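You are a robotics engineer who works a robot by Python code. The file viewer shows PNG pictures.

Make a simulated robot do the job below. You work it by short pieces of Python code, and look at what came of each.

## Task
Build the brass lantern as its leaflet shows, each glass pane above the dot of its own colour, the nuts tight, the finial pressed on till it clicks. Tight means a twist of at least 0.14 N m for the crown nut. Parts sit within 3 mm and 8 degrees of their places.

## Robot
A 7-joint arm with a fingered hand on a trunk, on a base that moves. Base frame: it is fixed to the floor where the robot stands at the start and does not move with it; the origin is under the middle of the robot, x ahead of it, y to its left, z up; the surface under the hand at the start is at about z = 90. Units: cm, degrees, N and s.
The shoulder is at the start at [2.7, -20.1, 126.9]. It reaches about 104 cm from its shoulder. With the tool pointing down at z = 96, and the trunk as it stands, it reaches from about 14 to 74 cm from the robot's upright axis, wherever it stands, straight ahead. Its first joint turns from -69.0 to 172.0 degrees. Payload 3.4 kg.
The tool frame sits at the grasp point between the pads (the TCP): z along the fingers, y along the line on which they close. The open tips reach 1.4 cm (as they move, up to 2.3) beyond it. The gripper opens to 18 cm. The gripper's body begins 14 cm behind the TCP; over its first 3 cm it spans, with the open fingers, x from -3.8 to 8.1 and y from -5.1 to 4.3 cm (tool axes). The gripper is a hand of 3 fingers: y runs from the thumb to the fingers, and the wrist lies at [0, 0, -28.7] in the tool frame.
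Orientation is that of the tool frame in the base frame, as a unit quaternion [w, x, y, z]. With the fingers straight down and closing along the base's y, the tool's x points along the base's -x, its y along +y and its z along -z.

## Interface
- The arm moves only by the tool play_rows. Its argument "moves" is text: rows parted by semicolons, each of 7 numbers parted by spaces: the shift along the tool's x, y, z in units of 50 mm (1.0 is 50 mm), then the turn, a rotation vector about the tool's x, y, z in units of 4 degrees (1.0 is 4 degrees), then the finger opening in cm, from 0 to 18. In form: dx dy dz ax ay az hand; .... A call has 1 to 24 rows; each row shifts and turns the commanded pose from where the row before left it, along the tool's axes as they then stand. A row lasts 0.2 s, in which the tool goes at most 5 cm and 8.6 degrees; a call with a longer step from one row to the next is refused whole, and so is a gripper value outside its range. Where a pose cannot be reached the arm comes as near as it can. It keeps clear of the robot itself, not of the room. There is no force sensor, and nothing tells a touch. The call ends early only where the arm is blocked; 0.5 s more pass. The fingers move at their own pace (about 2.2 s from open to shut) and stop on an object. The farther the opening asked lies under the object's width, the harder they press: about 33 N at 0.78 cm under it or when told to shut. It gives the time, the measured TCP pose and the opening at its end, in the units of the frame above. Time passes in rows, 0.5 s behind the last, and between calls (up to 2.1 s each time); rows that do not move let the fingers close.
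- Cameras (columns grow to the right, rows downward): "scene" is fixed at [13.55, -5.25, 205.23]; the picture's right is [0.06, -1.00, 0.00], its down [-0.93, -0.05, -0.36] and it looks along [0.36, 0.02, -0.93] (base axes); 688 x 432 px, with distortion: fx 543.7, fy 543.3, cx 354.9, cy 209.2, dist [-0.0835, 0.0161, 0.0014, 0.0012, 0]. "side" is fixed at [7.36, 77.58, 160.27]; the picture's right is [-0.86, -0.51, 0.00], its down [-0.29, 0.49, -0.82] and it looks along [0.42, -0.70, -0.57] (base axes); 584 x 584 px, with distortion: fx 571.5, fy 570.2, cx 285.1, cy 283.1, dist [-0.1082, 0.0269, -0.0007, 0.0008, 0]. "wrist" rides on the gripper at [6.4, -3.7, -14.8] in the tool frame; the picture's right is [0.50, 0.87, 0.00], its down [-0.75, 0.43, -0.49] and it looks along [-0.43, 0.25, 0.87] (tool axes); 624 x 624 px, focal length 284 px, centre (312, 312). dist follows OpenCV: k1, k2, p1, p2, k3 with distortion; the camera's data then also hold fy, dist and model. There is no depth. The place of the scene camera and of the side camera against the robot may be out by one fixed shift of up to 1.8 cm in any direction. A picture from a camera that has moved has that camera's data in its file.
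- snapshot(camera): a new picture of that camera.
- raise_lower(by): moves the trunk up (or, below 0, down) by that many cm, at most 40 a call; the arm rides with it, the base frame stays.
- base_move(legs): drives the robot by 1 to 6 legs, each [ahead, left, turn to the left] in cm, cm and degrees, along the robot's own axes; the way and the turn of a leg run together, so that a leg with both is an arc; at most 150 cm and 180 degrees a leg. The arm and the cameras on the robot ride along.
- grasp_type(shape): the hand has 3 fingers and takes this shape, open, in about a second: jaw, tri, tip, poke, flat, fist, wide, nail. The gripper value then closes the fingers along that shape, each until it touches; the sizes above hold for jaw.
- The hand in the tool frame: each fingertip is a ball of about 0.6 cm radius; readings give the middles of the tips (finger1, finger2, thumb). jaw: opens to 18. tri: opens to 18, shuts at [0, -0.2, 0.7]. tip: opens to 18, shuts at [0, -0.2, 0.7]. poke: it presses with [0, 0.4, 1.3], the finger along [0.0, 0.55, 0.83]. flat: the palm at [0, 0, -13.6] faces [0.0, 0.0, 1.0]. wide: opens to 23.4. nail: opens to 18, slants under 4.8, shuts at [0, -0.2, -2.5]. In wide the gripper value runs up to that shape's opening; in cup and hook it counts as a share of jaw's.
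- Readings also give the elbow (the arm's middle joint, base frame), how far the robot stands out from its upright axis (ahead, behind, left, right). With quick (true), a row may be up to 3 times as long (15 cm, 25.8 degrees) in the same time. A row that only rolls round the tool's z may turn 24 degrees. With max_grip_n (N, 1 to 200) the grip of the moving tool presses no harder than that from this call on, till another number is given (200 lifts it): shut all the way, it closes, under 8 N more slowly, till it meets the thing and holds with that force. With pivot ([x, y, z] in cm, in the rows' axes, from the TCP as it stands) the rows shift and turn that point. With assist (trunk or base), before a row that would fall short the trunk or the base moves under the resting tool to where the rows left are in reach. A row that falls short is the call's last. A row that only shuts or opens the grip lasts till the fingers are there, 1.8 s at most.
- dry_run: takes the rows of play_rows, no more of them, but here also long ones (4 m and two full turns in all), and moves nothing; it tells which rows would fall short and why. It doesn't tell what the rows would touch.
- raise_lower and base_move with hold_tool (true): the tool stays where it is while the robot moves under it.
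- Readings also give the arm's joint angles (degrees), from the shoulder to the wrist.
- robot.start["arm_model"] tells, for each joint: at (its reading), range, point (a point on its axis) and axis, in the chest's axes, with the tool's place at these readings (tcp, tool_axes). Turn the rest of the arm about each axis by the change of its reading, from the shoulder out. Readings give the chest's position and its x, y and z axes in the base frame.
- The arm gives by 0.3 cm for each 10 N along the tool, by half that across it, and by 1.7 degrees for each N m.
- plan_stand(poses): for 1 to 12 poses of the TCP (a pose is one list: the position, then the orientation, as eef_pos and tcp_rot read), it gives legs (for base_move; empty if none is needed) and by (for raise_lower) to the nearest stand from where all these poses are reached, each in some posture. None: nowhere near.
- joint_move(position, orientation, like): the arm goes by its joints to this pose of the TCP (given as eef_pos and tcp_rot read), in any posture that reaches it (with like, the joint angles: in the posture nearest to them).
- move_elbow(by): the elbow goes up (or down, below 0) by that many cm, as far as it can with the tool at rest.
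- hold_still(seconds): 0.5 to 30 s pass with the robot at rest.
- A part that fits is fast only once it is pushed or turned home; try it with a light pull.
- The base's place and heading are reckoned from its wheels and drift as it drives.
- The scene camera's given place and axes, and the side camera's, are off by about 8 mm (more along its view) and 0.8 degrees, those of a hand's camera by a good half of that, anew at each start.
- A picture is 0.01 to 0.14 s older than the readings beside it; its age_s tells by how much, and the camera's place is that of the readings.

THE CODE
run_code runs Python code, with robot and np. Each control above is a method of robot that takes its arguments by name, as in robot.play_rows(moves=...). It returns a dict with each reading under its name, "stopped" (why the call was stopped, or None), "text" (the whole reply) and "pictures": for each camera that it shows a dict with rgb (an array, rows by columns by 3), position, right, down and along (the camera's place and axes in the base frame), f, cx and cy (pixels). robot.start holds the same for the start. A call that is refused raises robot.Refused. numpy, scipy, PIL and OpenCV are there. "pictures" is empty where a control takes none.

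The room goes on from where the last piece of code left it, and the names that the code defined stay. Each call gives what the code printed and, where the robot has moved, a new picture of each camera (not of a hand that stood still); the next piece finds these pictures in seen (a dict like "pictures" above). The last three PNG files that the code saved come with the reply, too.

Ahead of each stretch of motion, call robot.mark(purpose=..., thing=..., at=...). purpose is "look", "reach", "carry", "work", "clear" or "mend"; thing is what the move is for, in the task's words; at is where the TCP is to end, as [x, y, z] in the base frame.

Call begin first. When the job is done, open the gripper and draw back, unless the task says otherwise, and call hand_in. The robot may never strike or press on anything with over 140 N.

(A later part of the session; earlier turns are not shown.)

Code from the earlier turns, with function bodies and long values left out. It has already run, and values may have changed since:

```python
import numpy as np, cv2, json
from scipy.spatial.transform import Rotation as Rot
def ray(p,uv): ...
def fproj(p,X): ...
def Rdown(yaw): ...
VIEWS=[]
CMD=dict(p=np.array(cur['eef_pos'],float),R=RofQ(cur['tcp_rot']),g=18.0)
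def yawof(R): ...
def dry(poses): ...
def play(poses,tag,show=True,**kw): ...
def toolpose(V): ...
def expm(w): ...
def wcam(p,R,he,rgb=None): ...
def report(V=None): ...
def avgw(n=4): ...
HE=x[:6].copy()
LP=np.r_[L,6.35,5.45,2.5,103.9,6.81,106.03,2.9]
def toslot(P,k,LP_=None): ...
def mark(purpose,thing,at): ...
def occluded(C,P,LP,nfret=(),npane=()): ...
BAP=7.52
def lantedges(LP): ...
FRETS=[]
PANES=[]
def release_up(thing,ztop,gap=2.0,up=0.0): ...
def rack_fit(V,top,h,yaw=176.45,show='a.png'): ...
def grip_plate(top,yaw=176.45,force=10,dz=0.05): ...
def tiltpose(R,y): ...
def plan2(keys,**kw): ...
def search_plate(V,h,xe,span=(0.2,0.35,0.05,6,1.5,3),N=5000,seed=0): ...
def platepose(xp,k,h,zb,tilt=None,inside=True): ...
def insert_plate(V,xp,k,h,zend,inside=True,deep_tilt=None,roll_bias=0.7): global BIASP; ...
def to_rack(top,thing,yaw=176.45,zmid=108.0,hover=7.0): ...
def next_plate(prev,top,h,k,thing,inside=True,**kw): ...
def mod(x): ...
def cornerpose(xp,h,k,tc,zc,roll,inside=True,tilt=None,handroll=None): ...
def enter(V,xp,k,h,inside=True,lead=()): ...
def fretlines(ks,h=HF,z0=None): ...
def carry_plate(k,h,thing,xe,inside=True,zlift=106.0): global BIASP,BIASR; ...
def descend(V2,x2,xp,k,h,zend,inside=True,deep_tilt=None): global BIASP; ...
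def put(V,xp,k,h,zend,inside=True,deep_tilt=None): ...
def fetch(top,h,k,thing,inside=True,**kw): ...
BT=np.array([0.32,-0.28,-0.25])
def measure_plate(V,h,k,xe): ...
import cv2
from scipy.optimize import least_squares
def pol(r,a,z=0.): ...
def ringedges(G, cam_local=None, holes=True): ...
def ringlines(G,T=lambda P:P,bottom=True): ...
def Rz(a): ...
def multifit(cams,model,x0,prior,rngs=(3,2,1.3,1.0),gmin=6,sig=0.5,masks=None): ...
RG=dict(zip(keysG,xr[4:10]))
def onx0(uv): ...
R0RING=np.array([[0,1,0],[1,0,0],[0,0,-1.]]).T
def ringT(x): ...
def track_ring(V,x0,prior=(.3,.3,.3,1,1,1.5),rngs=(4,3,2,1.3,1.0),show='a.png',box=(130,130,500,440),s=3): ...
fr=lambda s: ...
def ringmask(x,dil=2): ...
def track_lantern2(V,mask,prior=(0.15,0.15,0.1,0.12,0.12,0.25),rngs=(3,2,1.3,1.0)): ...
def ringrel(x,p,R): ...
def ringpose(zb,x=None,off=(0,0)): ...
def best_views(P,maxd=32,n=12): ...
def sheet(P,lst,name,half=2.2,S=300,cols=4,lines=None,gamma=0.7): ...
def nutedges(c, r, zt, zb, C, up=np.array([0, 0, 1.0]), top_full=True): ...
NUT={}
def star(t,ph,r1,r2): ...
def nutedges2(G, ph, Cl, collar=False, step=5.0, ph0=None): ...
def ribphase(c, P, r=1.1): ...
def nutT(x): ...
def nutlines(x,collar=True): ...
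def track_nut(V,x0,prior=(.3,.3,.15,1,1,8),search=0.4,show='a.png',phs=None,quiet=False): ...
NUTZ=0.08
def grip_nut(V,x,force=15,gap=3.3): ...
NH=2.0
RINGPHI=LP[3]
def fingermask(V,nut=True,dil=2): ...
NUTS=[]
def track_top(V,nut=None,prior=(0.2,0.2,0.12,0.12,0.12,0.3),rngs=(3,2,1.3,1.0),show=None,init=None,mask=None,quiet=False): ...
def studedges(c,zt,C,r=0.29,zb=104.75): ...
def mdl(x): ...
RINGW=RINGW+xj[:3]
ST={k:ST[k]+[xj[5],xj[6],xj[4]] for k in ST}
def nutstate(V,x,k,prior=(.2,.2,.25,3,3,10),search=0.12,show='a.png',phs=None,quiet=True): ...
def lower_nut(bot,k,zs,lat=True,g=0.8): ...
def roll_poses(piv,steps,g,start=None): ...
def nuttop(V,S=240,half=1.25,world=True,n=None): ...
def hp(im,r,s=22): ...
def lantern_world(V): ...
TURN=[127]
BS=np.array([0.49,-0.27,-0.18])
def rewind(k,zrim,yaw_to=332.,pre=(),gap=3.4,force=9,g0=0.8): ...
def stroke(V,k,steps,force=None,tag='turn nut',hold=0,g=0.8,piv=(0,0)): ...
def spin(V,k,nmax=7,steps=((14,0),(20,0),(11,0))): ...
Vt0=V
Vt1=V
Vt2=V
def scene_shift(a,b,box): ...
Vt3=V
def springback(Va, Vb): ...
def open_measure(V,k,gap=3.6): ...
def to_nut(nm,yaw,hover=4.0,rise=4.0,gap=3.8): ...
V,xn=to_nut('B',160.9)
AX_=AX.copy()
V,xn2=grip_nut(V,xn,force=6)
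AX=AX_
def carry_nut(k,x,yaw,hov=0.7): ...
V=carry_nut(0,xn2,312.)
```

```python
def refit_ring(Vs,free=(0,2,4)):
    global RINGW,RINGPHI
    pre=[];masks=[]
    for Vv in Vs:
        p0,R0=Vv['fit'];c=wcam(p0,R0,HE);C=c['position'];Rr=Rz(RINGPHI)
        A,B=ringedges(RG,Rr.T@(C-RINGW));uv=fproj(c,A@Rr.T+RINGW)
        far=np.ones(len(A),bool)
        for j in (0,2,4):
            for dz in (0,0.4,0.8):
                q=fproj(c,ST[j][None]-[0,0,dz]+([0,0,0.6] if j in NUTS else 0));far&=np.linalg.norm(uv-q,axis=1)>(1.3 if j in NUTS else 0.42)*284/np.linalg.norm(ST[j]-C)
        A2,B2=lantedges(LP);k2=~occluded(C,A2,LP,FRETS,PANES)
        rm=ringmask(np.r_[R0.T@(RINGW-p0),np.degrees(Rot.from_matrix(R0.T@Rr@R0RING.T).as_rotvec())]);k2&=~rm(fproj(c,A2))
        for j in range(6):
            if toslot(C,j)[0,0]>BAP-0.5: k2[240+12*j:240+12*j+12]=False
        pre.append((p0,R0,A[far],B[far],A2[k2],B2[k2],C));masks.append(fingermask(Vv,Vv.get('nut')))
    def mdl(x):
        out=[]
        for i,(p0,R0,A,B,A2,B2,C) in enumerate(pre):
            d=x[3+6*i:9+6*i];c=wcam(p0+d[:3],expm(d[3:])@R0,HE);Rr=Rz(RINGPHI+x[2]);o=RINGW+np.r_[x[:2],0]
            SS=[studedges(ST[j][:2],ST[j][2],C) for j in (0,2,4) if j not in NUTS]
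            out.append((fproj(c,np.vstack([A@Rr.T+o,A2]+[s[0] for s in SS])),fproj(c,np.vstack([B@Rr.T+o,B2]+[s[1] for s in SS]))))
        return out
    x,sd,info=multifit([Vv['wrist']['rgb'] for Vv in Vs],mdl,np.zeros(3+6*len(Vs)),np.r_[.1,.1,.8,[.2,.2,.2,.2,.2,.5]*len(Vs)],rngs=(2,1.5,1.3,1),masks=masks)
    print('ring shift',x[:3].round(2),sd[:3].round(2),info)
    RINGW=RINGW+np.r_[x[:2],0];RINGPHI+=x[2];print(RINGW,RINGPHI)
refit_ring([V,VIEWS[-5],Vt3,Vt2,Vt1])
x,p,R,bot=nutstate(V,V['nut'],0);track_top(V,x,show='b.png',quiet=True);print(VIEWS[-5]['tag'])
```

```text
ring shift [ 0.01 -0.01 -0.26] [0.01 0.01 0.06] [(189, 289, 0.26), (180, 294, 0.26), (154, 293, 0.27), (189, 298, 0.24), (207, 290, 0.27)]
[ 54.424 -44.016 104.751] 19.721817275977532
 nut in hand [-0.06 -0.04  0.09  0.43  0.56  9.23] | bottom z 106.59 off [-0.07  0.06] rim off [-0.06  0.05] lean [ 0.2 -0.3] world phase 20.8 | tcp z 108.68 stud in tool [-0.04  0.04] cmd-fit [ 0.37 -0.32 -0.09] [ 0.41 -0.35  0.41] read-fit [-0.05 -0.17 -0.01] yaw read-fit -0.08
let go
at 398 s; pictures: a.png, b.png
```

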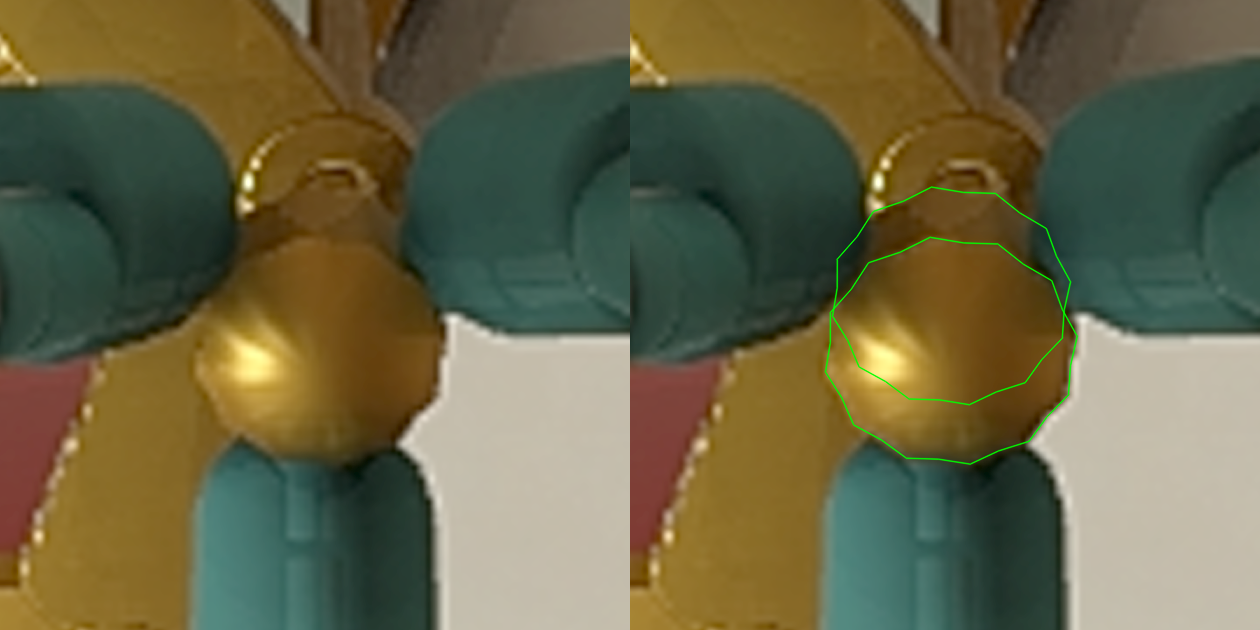

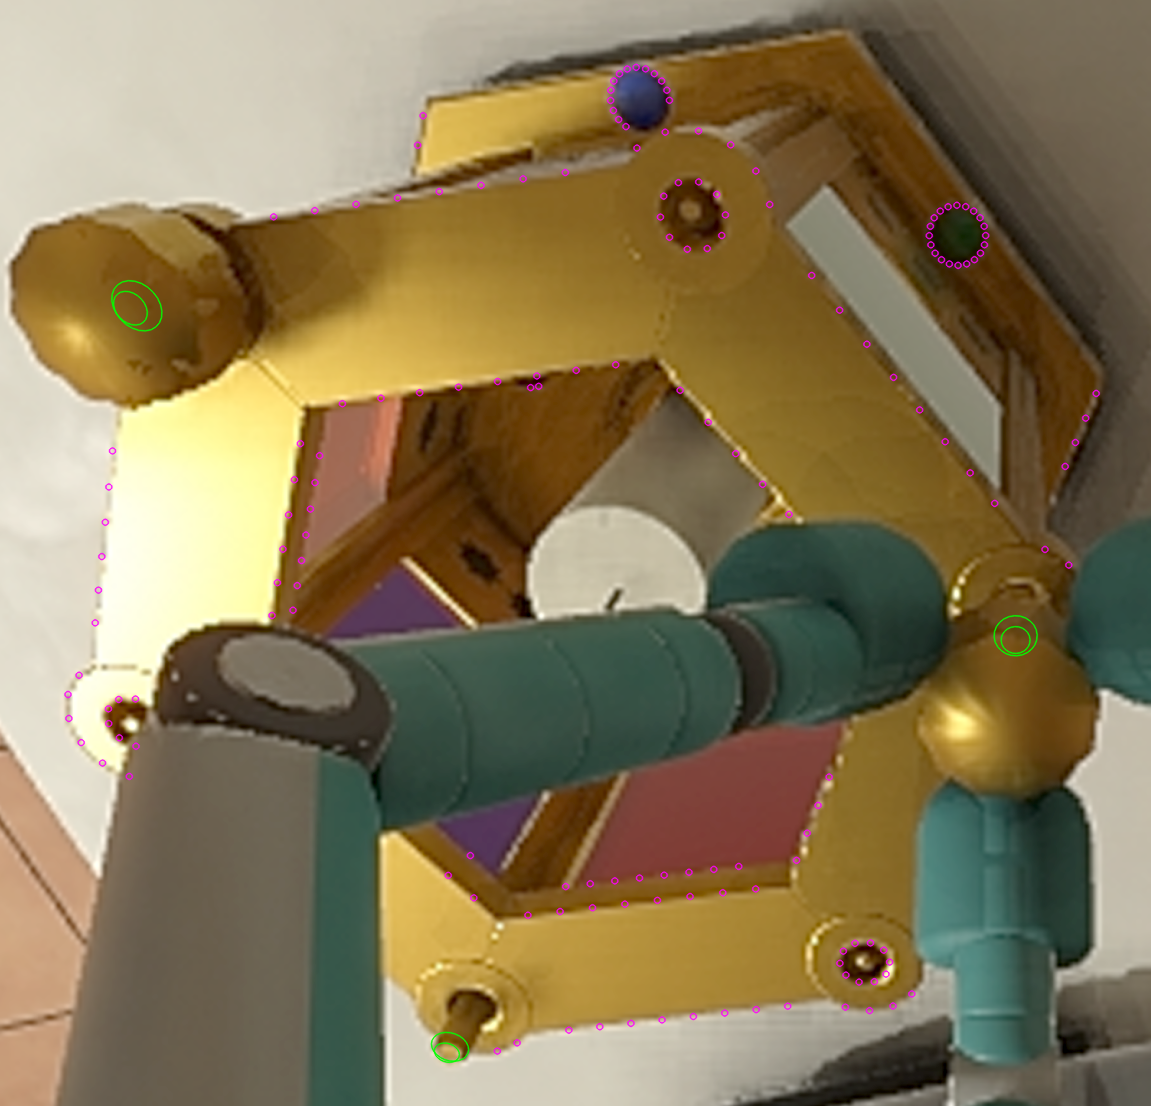

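```python
V=lower_nut(bot,0,[106.45,106.25,106.0,105.7,105.45])
x,p,R,bot=nutstate(V,x,0)
if bot[2]<105.62:
    V=lower_nut(bot,0,[105.25,105.08,104.95],lat=False)
    x,p,R,bot=nutstate(V,x,0);print(V['tips'].tolist(),CMD['p']-ST[0]-BS)
```

```text
nut down t 399.8 pos [61.31, -45.25, 107.5] err [-0.259  0.212  0.054] rot err [-0.3   0.13 -0.53] gap 2.13 j [72.4, 78.1, -58.6, 46.9, -102.8, 97.3, -152.9] chest [3.2, 17.98, 134.64]
 nut in hand [-0.07 -0.03  0.11  0.07  0.59  8.49] | bottom z 105.43 off [ 0.06 -0.02] rim off [ 0.06 -0.02] lean [-0.  -0.1] world phase 20.1 | tcp z 107.54 stud in tool [-0.1  -0.09] cmd-fit [ 0.32 -0.32 -0.09] [ 0.33 -0.35  0.42] read-fit [-0.08 -0.15  0.01] yaw read-fit -0.01
nut down t 401.2 pos [61.21, -45.27, 107.0] err [-0.359  0.192  0.034] rot err [-0.3   0.13 -0.53] gap 2.14 j [71.5, 78.3, -58.7, 47.2, -102.2, 96.6, -152.7] chest [3.21, 17.94, 134.64]
 nut in hand [-0.04 -0.    0.12  0.28  0.62 10.75] | bottom z 104.88 off [ 0.04 -0.02] rim off [ 0.05 -0.03] lean [ 0.1 -0.3] world phase 22.3 | tcp z 107.01 stud in tool [-0.05 -0.05] cmd-fit [ 0.37 -0.31 -0.04] [ 0.35 -0.38  0.47] read-fit [-0.04 -0.09  0.06] yaw read-fit -0.07
[[1.43, 0.56, 0.61], [-1.32, 0.74, 0.76], [0.01, -1.49, 0.66]] [-0.04  -0.047  1.09 ]
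at 401 s; pictures: scene, wrist, side, a.png
```

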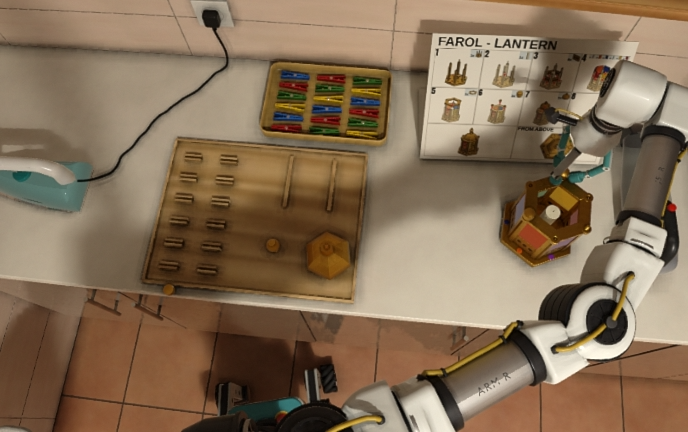

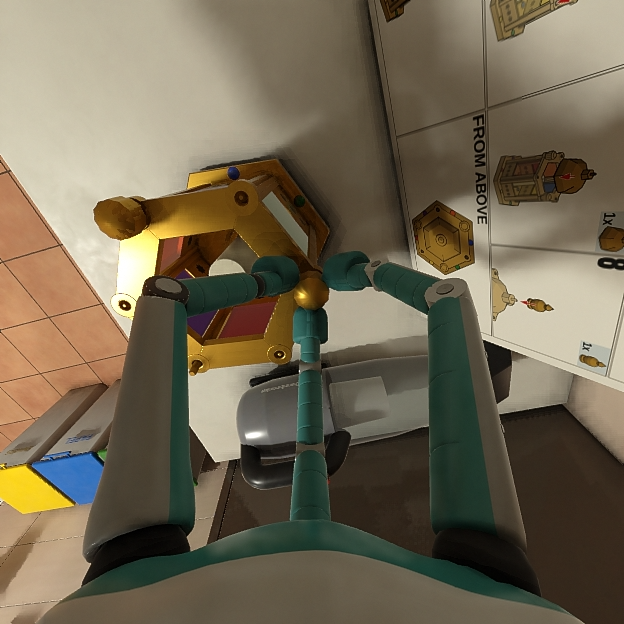

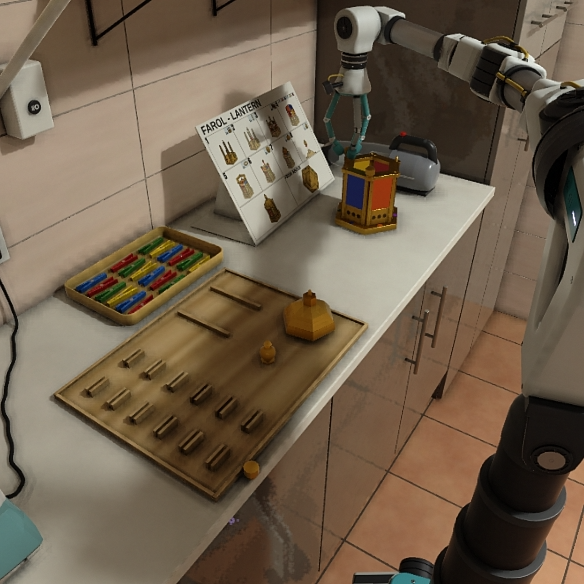

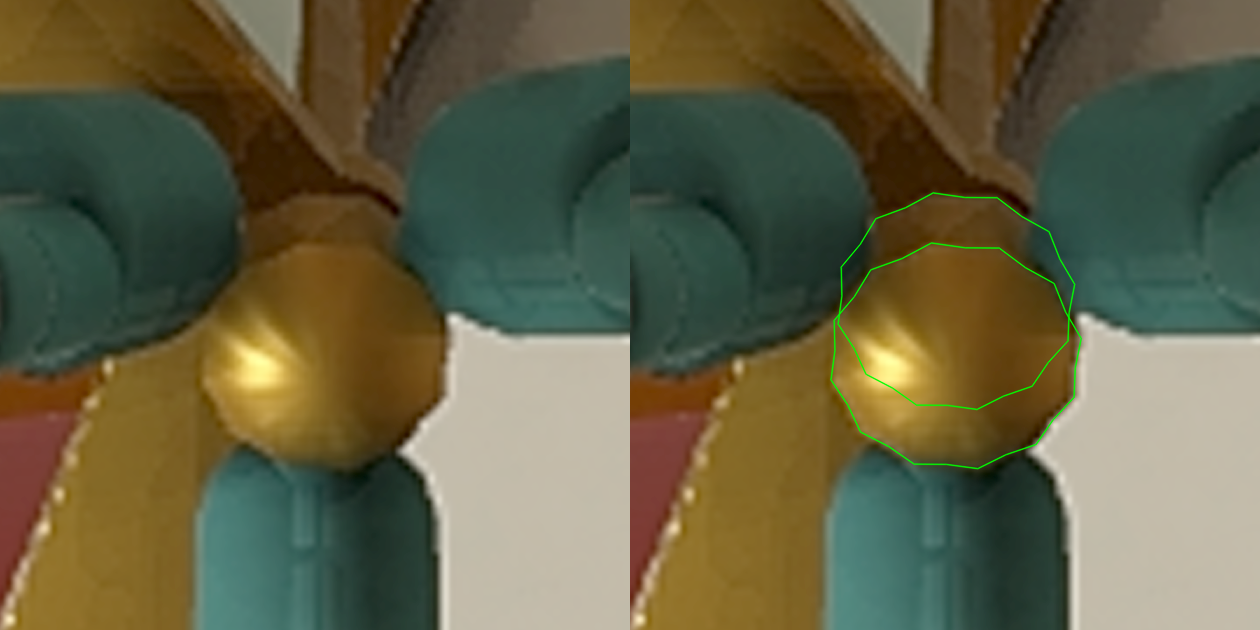

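```python
def long_stroke(V,k,deg,lead=0.1,force=9):
    n=int(np.ceil(deg/22.))+1;w=np.r_[0.5,np.ones(n-2),0.5];w=w/w.sum()*deg
    P0=CMD['p'].copy();y=CMD['yaw'];tg=ST[k][:2]+BS[:2];ps=[];a=0
    for s in w:
        a+=s;f=min(1,a/120);ps.append((np.r_[P0[:2]+(tg-P0[:2])*f,P0[2]-lead*min(1,a/60)],Rdown(y-a),0.8))
    V2=play(ps,'turn nut',quick=True,max_grip_n=force);V2['wrist']['rgb']=avgw(6)
    x=V['nut'];x2,p,R,bot=nutstate(V2,x,k,search=0.2,phs=(-10,0,10));V2['slip']=(x2[5]-x[5]+5)%30-5;TURN.append(deg)
    print(' turned %.0f (total %.0f), slip mod 30: %.1f'%(deg,sum(TURN),V2['slip']),'lag %.2f'%lantern_world(V2),'tips',V2['tips'].tolist())
    return V2
mark('work','nut',np.r_[ST[0][:2],106.8])
TURN=[]
V=long_stroke(V,0,315,lead=0.14)
```

```text
turn nut t 404.9 pos [61.09, -45.11, 106.96] err [-0.519  0.305  0.134] rot err [-0.16  0.   -0.4 ] gap 2.13 j [71.5, 78.3, -58.7, 47.4, -102.0, 96.5, 162.2] chest [3.28, 17.94, 134.61]
 nut in hand [-0.14  0.07  0.2   0.16  0.62 -5.94] | bottom z 104.70 off [ 0.09 -0.05] rim off [ 0.1  -0.07] lean [ 0.4 -0.4] world phase 20.7 | tcp z 106.90 stud in tool [-0.08 -0.03] cmd-fit [ 0.45 -0.35 -0.07] [ 0.26 -0.31  0.35] read-fit [-0.04 -0.19  0.01] yaw read-fit -0.05
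 turned 315 (total 315), slip mod 30: 13.3 lag 0.35 tips [[1.29, 0.69, 0.6], [-1.26, 0.8, 0.64], [-0.01, -1.43, 0.6]]
at 405 s; pictures: scene, wrist, side, a.png
```

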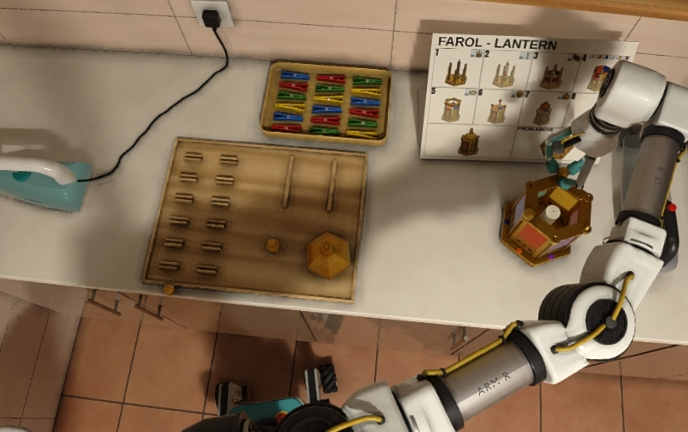

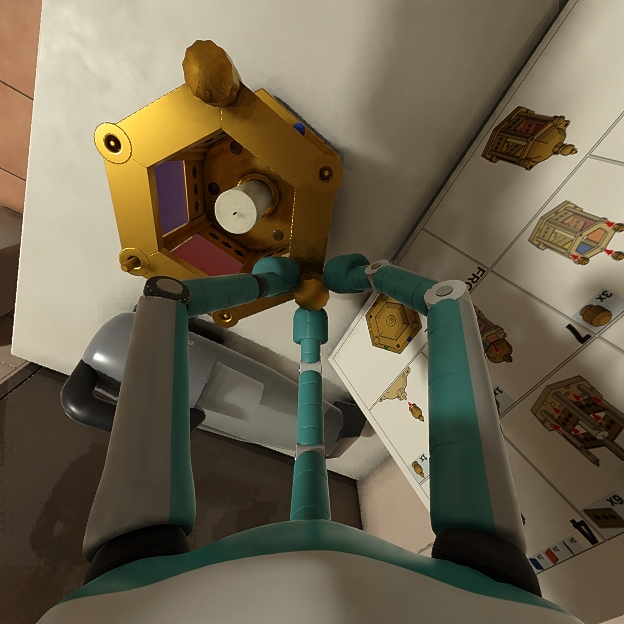

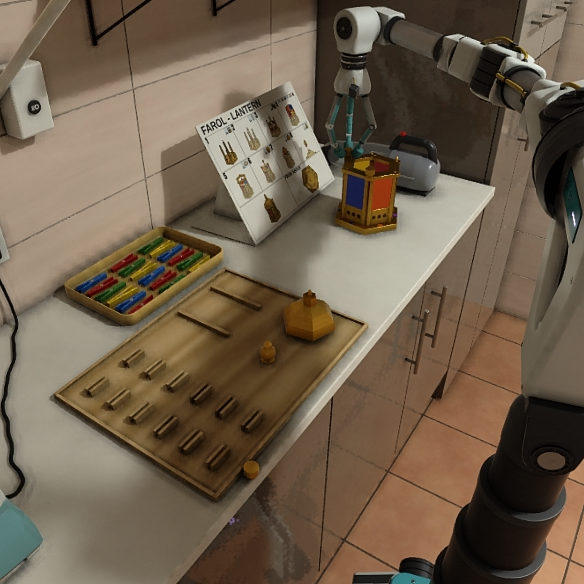

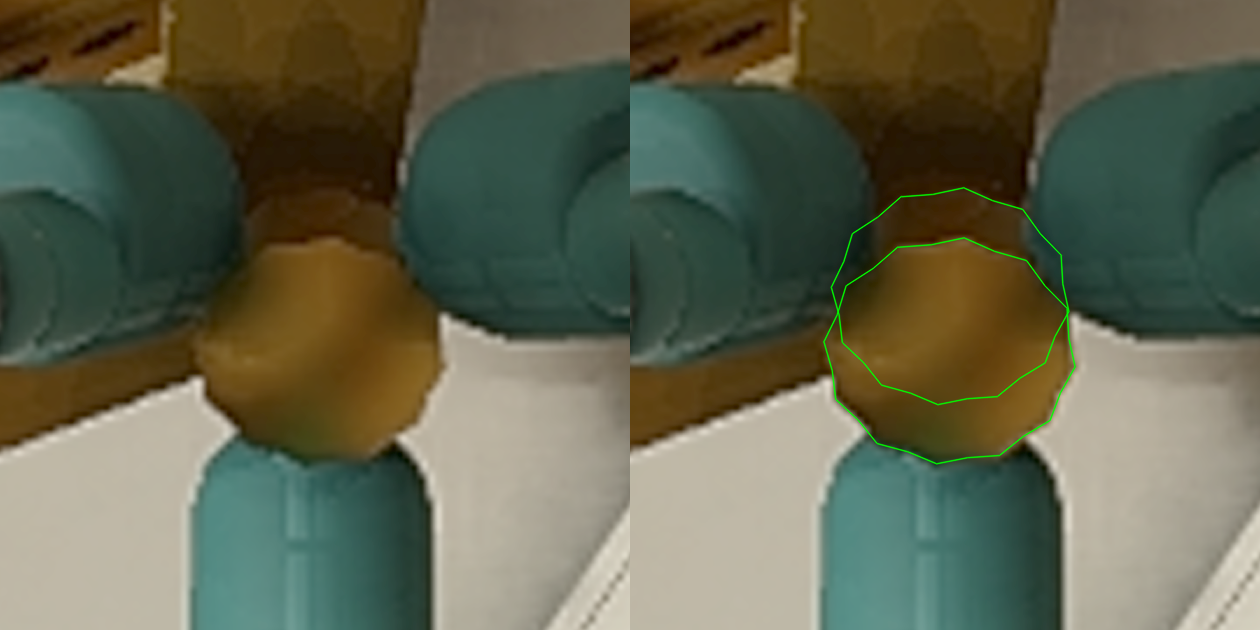

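```python
def zaxis(V,k):
    p,R=V['fit'];x=V['nut'];C=wcam(p,R,HE)['position'];q=p+R@x[:3];v=q-C
    t=((ST[k][:2]-C[:2])@v[:2])/(v[:2]@v[:2]);return (C+v*t)[2]-NH
print([(Vv['tag'][:4],round(Vv['bot'][2],2),round(zaxis(Vv,2),2)) for Vv in VIEWS if 'bot' in Vv and np.linalg.norm(Vv['bot'][:2]-ST[2][:2])<1])
print([(Vv['tag'][:4],round(Vv['bot'][2],2),round(zaxis(Vv,0),2)) for Vv in VIEWS if 'bot' in Vv and np.linalg.norm(Vv['bot'][:2]-ST[0][:2])<1])
ph0=(V['nut'][5]+CMD['yaw'])%30
V=rewind(0,106.8,yaw_to=314.)
print('expected phase %.1f'%ph0,'z on axis %.2f'%zaxis(V,0))
```

```text
[('nut ', np.float64(108.27), np.float64(107.94)), ('nut ', np.float64(106.3), np.float64(106.34)), ('nut ', np.float64(105.6), np.float64(105.63)), ('nut ', np.float64(105.23), np.float64(105.16)), ('nut ', np.float64(105.02), np.float64(104.94)), ('turn', np.float64(105.0), np.float64(104.94)), ('turn', np.float64(104.93), np.float64(104.94)), ('turn', np.float64(104.92), np.float64(104.88)), ('turn', np.float64(104.9), np.float64(104.82)), ('regr', np.float64(104.94), np.float64(104.84)), ('turn', np.float64(104.89), np.float64(104.8)), ('turn', np.float64(104.89), np.float64(104.85)), ('turn', np.float64(104.83), np.float64(104.85)), ('turn', np.float64(104.8), np.float64(104.83)), ('turn', np.float64(104.81), np.float64(104.8)), ('turn', np.float64(104.88), np.float64(104.76)), ('turn', np.float64(104.79), np.float64(104.7)), ('regr', np.float64(104.87), np.float64(104.76)), ('turn', np.float64(104.79), np.float64(104.77)), ('turn', np.float64(104.8), np.float64(104.76)), ('turn', np.float64(104.72), np.float64(104.79)), ('turn', np.float64(104.71), np.float64(104.74)), ('turn', np.float64(104.72), np.float64(104.72)), ('turn', np.float64(104.77), np.float64(104.66)), ('turn', np.float64(104.7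), np.float64(104.62)), ('regr', np.float64(104.77), np.float64(104.69)), ('turn', np.float64(104.69), np.float64(104.68)), ('turn', np.float64(104.68), np.float64(104.67)), ('turn', np.float64(104.7), np.float64(104.7)), ('turn', np.float64(104.61), np.float64(104.66)), ('turn', np.float64(104.64), np.float64(104.62)), ('turn', np.float64(104.7), np.float64(104.66)), ('turn', np.float64(104.64), np.float64(104.64)), ('turn', np.float64(104.63), np.float64(104.61)), ('turn', np.float64(104.61), np.float64(104.59)), ('let ', np.float64(104.63), np.float64(104.58))]
[('nut ', np.float64(106.59), np.float64(106.54)), ('nut ', np.float64(105.43), np.float64(105.43)), ('nut ', np.float64(104.88), np.float64(104.9)), ('turn', np.float64(104.7), np.float64(104.92))]
regrip t 410.5 pos [61.29, -45.14, 106.76] err [-0.319  0.275  0.09 ] rot err [-0.3   0.13 -0.06] gap 1.85 j [72.4, 78.4, -61.0, 47.1, -101.0, 95.6, -155.0] chest [3.17, 17.95, 134.73]
 nut in hand [-0.16  0.05 -0.05  0.9   0.33  6.3 ] | bottom z 104.79 off [ 0.02 -0.01] rim off [ 0.04 -0.03] lean [ 0.7 -0.6] world phase 20.3 | tcp z 106.73 stud in tool [-0.16 -0.  ] cmd-fit [ 0.37 -0.38 -0.06] [ 0.31 -0.33  0.03] read-fit [-0.15 -0.14  0.06] yaw read-fit -0.09
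[[1.28, 0.66, 0.71], [-1.37, 0.82, 0.72], [-0.04, -1.46, 0.72]]
expected phase 21.1 z on axis 104.82
at 411 s; pictures: scene, wrist, side, a.png
```

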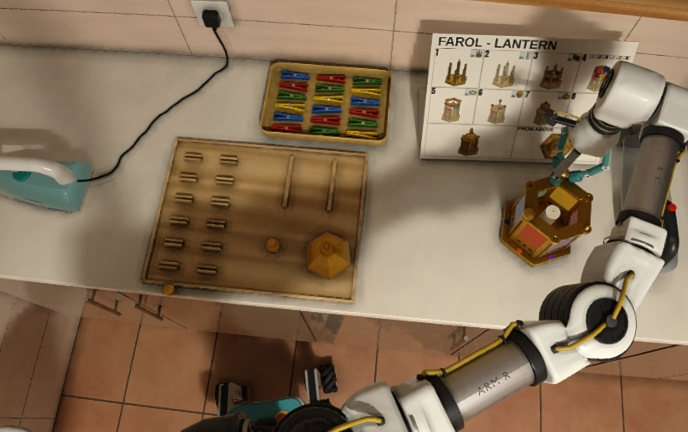

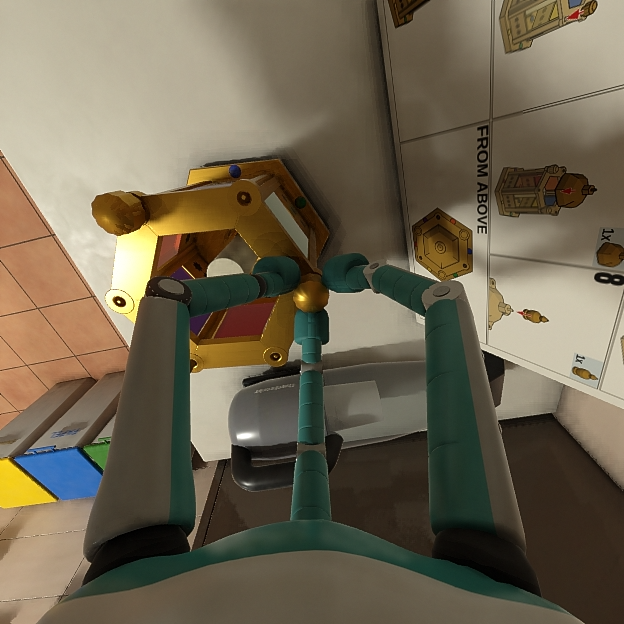

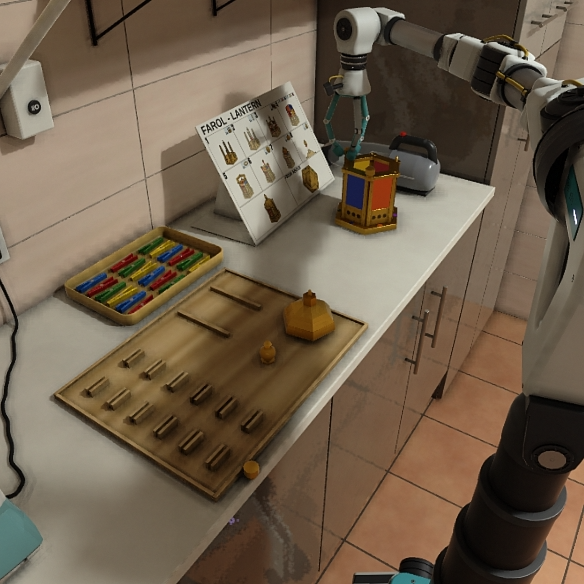

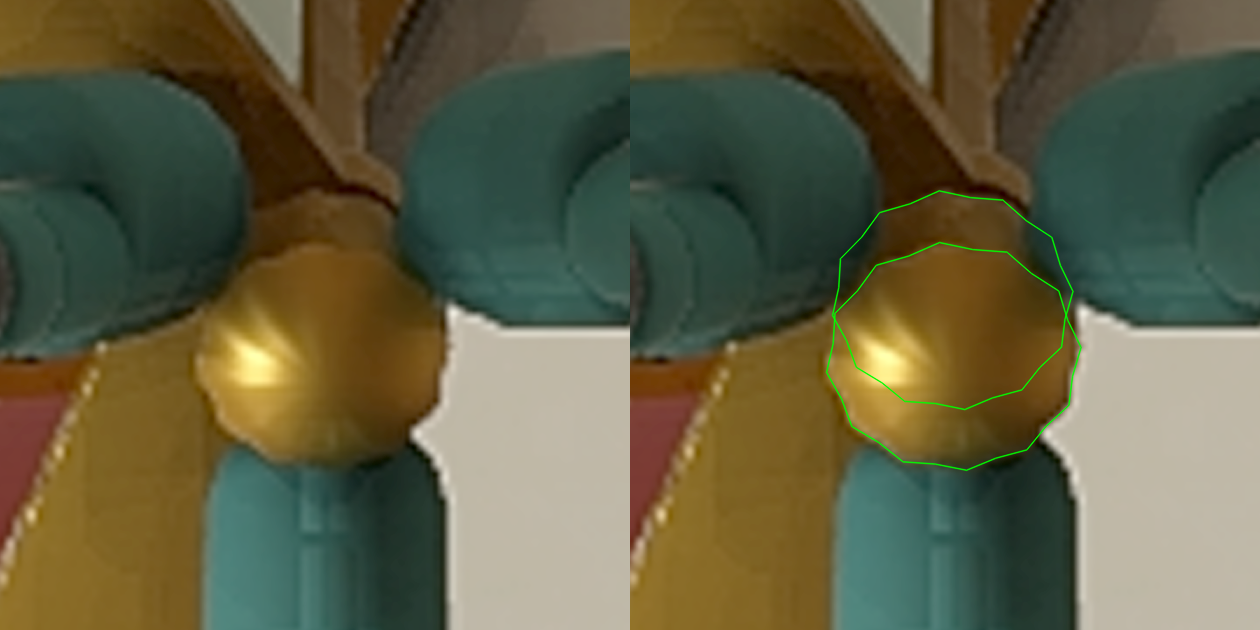

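```python
V=long_stroke(V,0,317,lead=0.04);print('z on axis %.2f'%zaxis(V,0))
ph0=(V['nut'][5]+CMD['yaw'])%30
V=rewind(0,106.72,yaw_to=314.)
print('expected phase %.1f'%ph0,'z on axis %.2f'%zaxis(V,0))
V=long_stroke(V,0,225,lead=0.03);print('z on axis %.2f'%zaxis(V,0))
```

```text
turn nut t 414.2 pos [61.28, -45.14, 106.65] err [-0.329  0.275  0.02 ] rot err [ 0.08  0.08 -0.08] gap 1.8 j [69.2, 77.8, -56.0, 46.7, -102.7, 96.6, 161.5] chest [3.19, 17.95, 134.69]
 nut in hand [-0.13  0.04  0.05 -0.01  0.52  7.21] | bottom z 104.67 off [ 0.08 -0.03] rim off [ 0.1  -0.05] lean [ 0.4 -0.5] world phase 4.2 | tcp z 106.71 stud in tool [-0.09 -0.06] cmd-fit [ 0.42 -0.36 -0.08] [ 0.04 -0.44 -0.02] read-fit [-0.08 -0.14 -0.12] yaw read-fit -0.07
 turned 317 (total 632), slip mod 30: 0.9 lag -0.02 tips [[1.28, 0.67, 0.67], [-1.37, 0.82, 0.72], [-0.04, -1.46, 0.72]]
z on axis 104.85
regrip t 419.3 pos [61.13, -45.31, 106.55] err [-0.479  0.105 -0.04 ] rot err [-0.3   0.13 -0.31] gap 2.28 j [70.1, 78.2, -57.7, 47.2, -102.1, 96.1, -154.9] chest [3.2, 17.92, 134.69]
 nut in hand [-0.12  0.02 -0.04  0.86  0.33 21.2 ] | bottom z 104.65 off [ 0.01 -0.04] rim off [ 0.04 -0.06] lean [ 0.7 -0.5] world phase 4.9 | tcp z 106.61 stud in tool [-0.1  -0.04] cmd-fit [ 0.38 -0.31 -0.02] [ 0.32 -0.37  0.28] read-fit [ 0.05 -0.01  0.02] yaw read-fit -0.14
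[[1.36, 0.72, 0.56], [-1.27, 0.67, 0.62], [0.02, -1.44, 0.64]]
expected phase 4.2 z on axis 104.73
turn nut t 422.1 pos [61.14, -45.27, 106.54] err [-0.469  0.145 -0.02 ] rot err [ 0.12  0.11 -0.03] gap 2.13 j [71.5, 78.1, -58.9, 46.7, -101.9, 96.4, 69.6] chest [3.17, 18.09, 134.39]
 nut in hand [-0.04 -0.03 -0.05  0.89 -0.41 25.56] | bottom z 104.71 off [ 0.1  -0.04] rim off [ 0.1  -0.02] lean [-0.1  0.7] world phase 24.6 | tcp z 106.66 stud in tool [ 0.05 -0.01] cmd-fit [ 0.43 -0.28 -0.1 ] [-0.17 -0.34 -0.02] read-fit [ 0.13  0.   -0.01] yaw read-fit -0.12
 turned 225 (total 857), slip mod 30: 4.4 lag -0.02 tips [[1.23, 0.6, 0.72], [-1.19, 0.77, 0.59], [0.02, -1.44, 0.64]]
z on axis 104.87
at 422 s; pictures: scene, wrist, side, a.png
```

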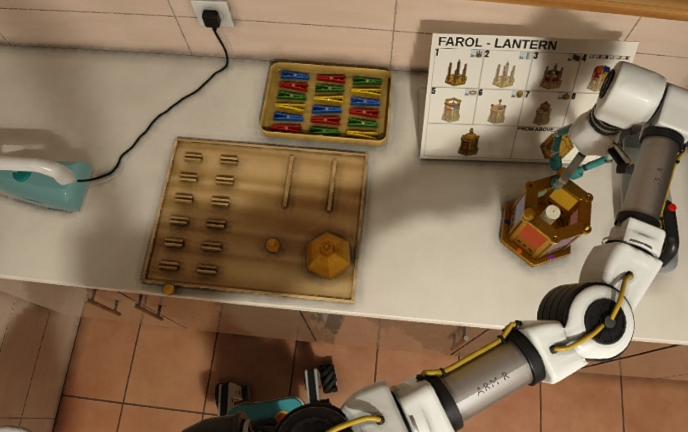

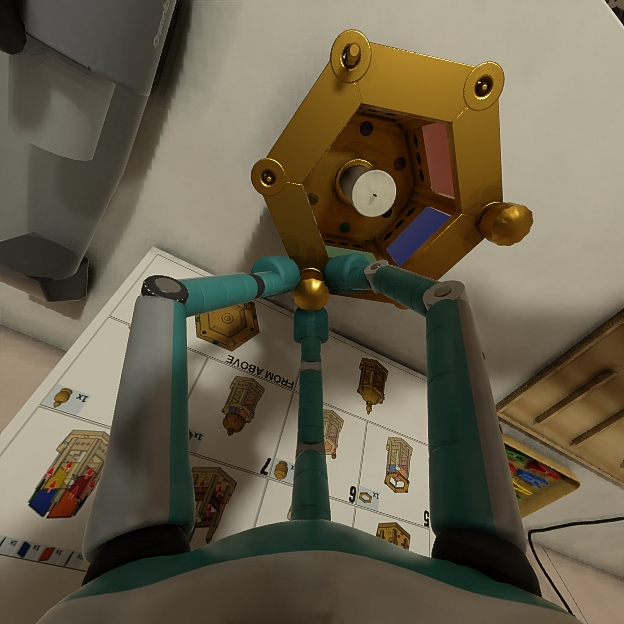

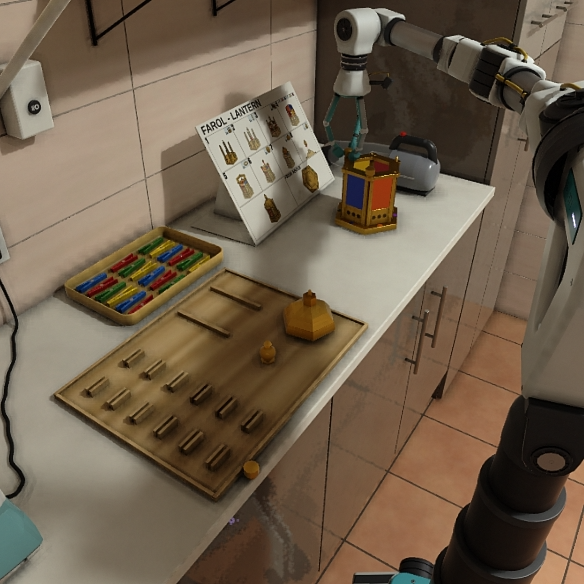

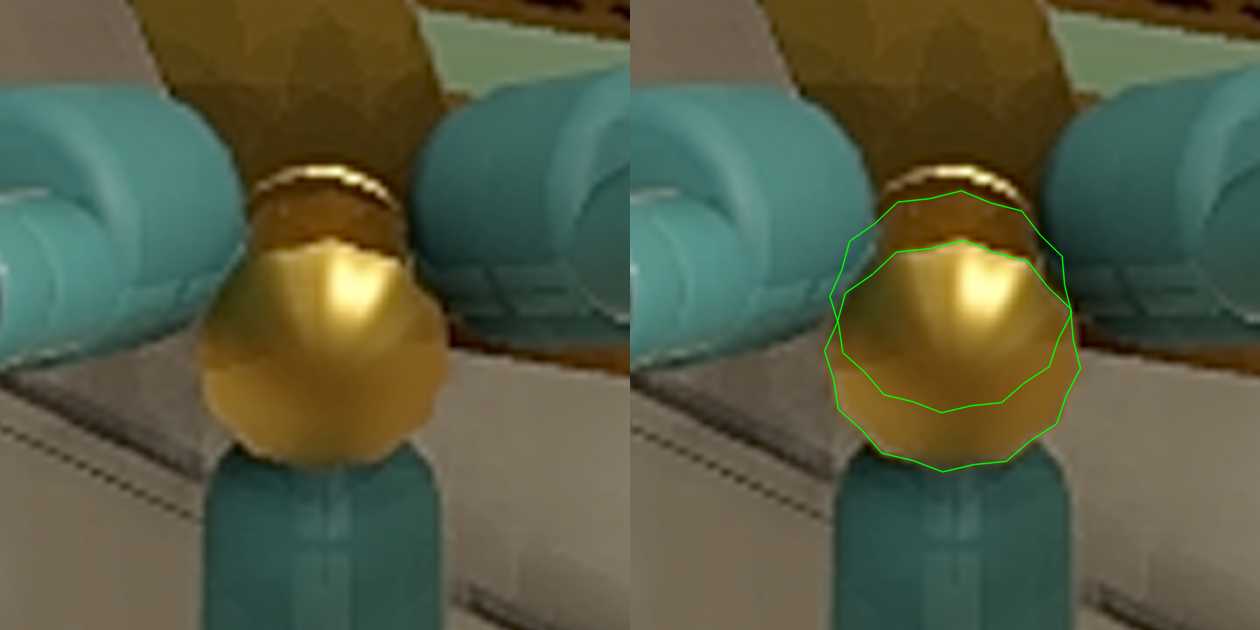

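```python
V=stroke(V,0,[(12,0),(22,0),(22,0),(22,0),(14,0)]);TURN.append(92)
def windup(V):
    t=V['tips'];return (t[0][0]*0.5-t[0][1]*0.866+t[1][0]*0.5+t[1][1]*0.866)/2
print('windup %.2f'%windup(V),[round(windup(v),2) for v in (Vt0,Vt1,Vt2)])
if V['slip']<6 and windup(V)<0.08:
    ph0=(V['nut'][5]+CMD['yaw'])%30
    V=rewind(0,106.66,yaw_to=314.);print('expected phase %.1f'%ph0)
    V=stroke(V,0,[(12,0),(22,0),(22,0),(19,0)]);TURN.append(75);print('windup %.2f'%windup(V),sum(TURN))
```

```text
turn nut t 423.7 pos [61.16, -45.29, 106.51] err [-0.449  0.125 -0.05 ] rot err [ 0.25  0.4  -0.32] gap 2.12 j [69.5, 77.7, -55.6, 46.5, -103.2, 97.1, 161.6] chest [3.34, 17.91, 134.45]
 nut in hand [-0.1  -0.02 -0.04 -0.04  0.52 25.66] | bottom z 104.65 off [0.07 0.  ] rim off [ 0.08 -0.01] lean [ 0.4 -0.5] world phase 22.4 | tcp z 106.61 stud in tool [-0.09 -0.1 ] cmd-fit [ 0.38 -0.35 -0.05] [-0.01 -0.48  0.31] read-fit [-0.08  0.01  0.  ] yaw read-fit 0.01
 turned 92, slip mod 30: 0.1 lantern turn 0.31 tips [[1.23, 0.6, 0.72], [-1.26, 0.77, 0.59], [0.02, -1.44, 0.64]]
windup 0.07 [np.float64(0.0), np.float64(0.23), np.float64(0.27)]
regrip t 429.0 pos [61.13, -45.3, 106.53] err [-0.479  0.115  0.   ] rot err [-0.19  0.17 -0.31] gap 1.88 j [71.4, 78.2, -59.2, 47.1, -101.7, 96.1, -155.0] chest [3.26, 18.05, 134.49]
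 nut in hand [-0.12  0.03  0.03  0.85 -0.17  8.44] | bottom z 104.57 off [ 0.   -0.04] rim off [ 0.04 -0.04] lean [ 1.1 -0.2] world phase 22.3 | tcp z 106.60 stud in tool [-0.12 -0.03] cmd-fit [ 0.38 -0.33 -0.07] [ 0.31 -0.37  0.16] read-fit [-0.04  0.03  0.11] yaw read-fit -0.06
[[1.24, 0.67, 0.65], [-1.23, 0.8, 0.73], [-0.01, -1.5, 0.77]]
expected phase 22.7
turn nut t 430.5 pos [61.12, -45.3, 106.5] err [-0.489  0.115 -0.03 ] rot err [ 0.06  0.22 -0.32] gap 1.86 j [72.8, 78.2, -61.3, 46.8, -100.9, 95.9, -80.0] chest [3.28, 18.01, 134.53]
 nut in hand [-0.07  0.05 -0.05 -0.03  0.47 10.62] | bottom z 104.62 off [ 0.03 -0.02] rim off [ 0.03 -0.01] lean [0.2 0.2] world phase 9.4 | tcp z 106.57 stud in tool [-0.1   0.06] cmd-fit [ 0.37 -0.27 -0.04] [-0.04 -0.56  0.21] read-fit [-0.07 -0.05  0.02] yaw read-fit -0.10
 turned 75, slip mod 30: 2.2 lantern turn 0.21 tips [[1.24, 0.67, 0.65], [-1.23, 0.8, 0.73], [-0.07, -1.36, 0.63]]
windup 0.06 1024
at 431 s; pictures: scene, wrist, side, a.png
```

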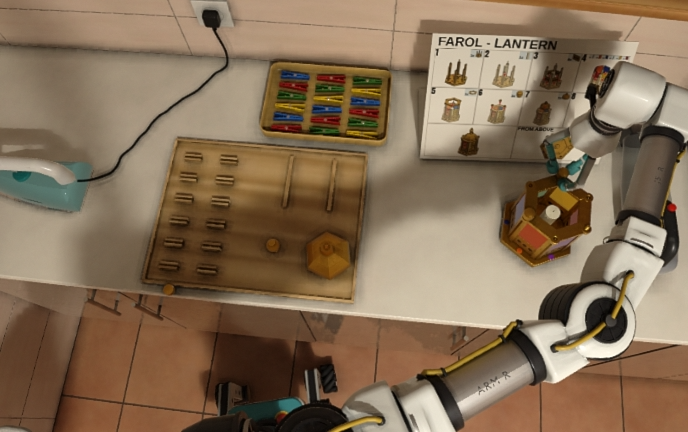

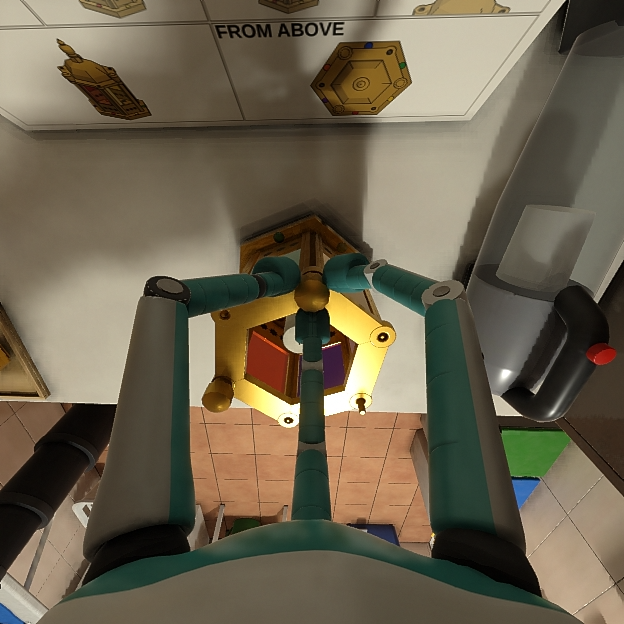

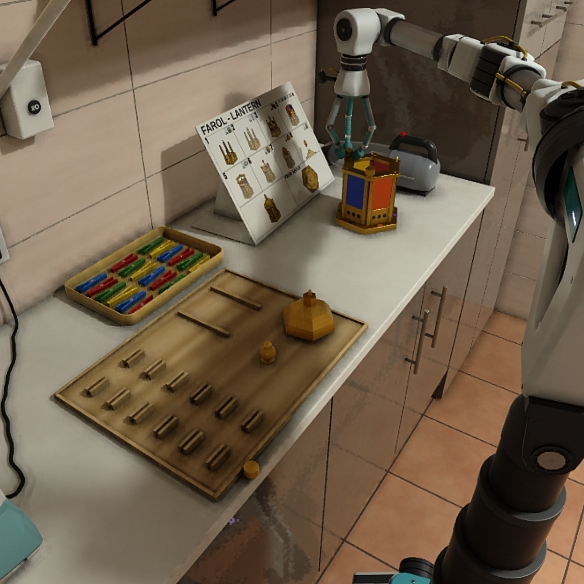

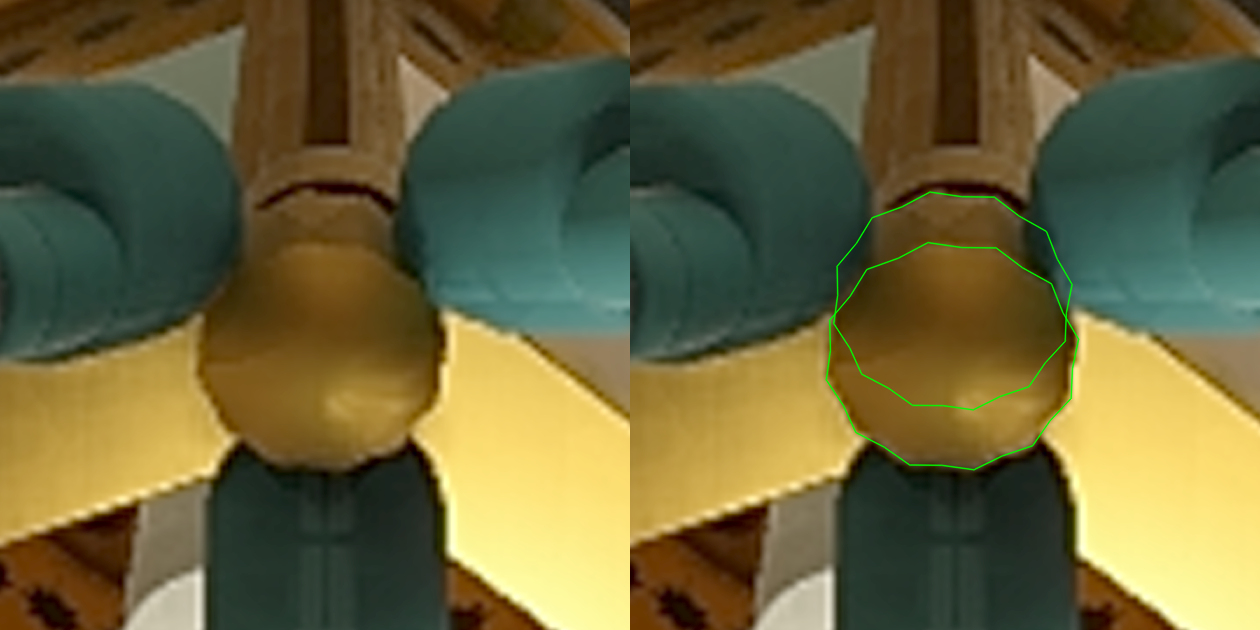

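```python
V=spin(V,0,nmax=4)
```

```text
turn nut t 431.6 pos [61.12, -45.31, 106.52] err [-0.489  0.105 -0.01 ] rot err [ 0.16  0.02 -0.35] gap 1.79 j [71.7, 78.2, -59.7, 46.8, -101.2, 96.0, -35.1] chest [3.26, 17.88, 134.55]
 nut in hand [-0.04  0.02 -0.1   0.34  0.53  7.35] | bottom z 104.70 off [ 0.05 -0.04] rim off [ 0.04 -0.03] lean [-0.3  0.1] world phase 20.9 | tcp z 106.60 stud in tool [-0.07  0.06] cmd-fit [ 0.41 -0.21 -0.07] [-0.29 -0.21  0.4 ] read-fit [-0.01  0.09  0.01] yaw read-fit 0.19
 turned 45, slip mod 30: -3.3 lantern turn 0.40 tips [[1.24, 0.67, 0.65], [-1.27, 0.69, 0.73], [0.0, -1.57, 0.7]]
resistance
total 1069
at 432 s; pictures: scene, wrist, side, a.png
```

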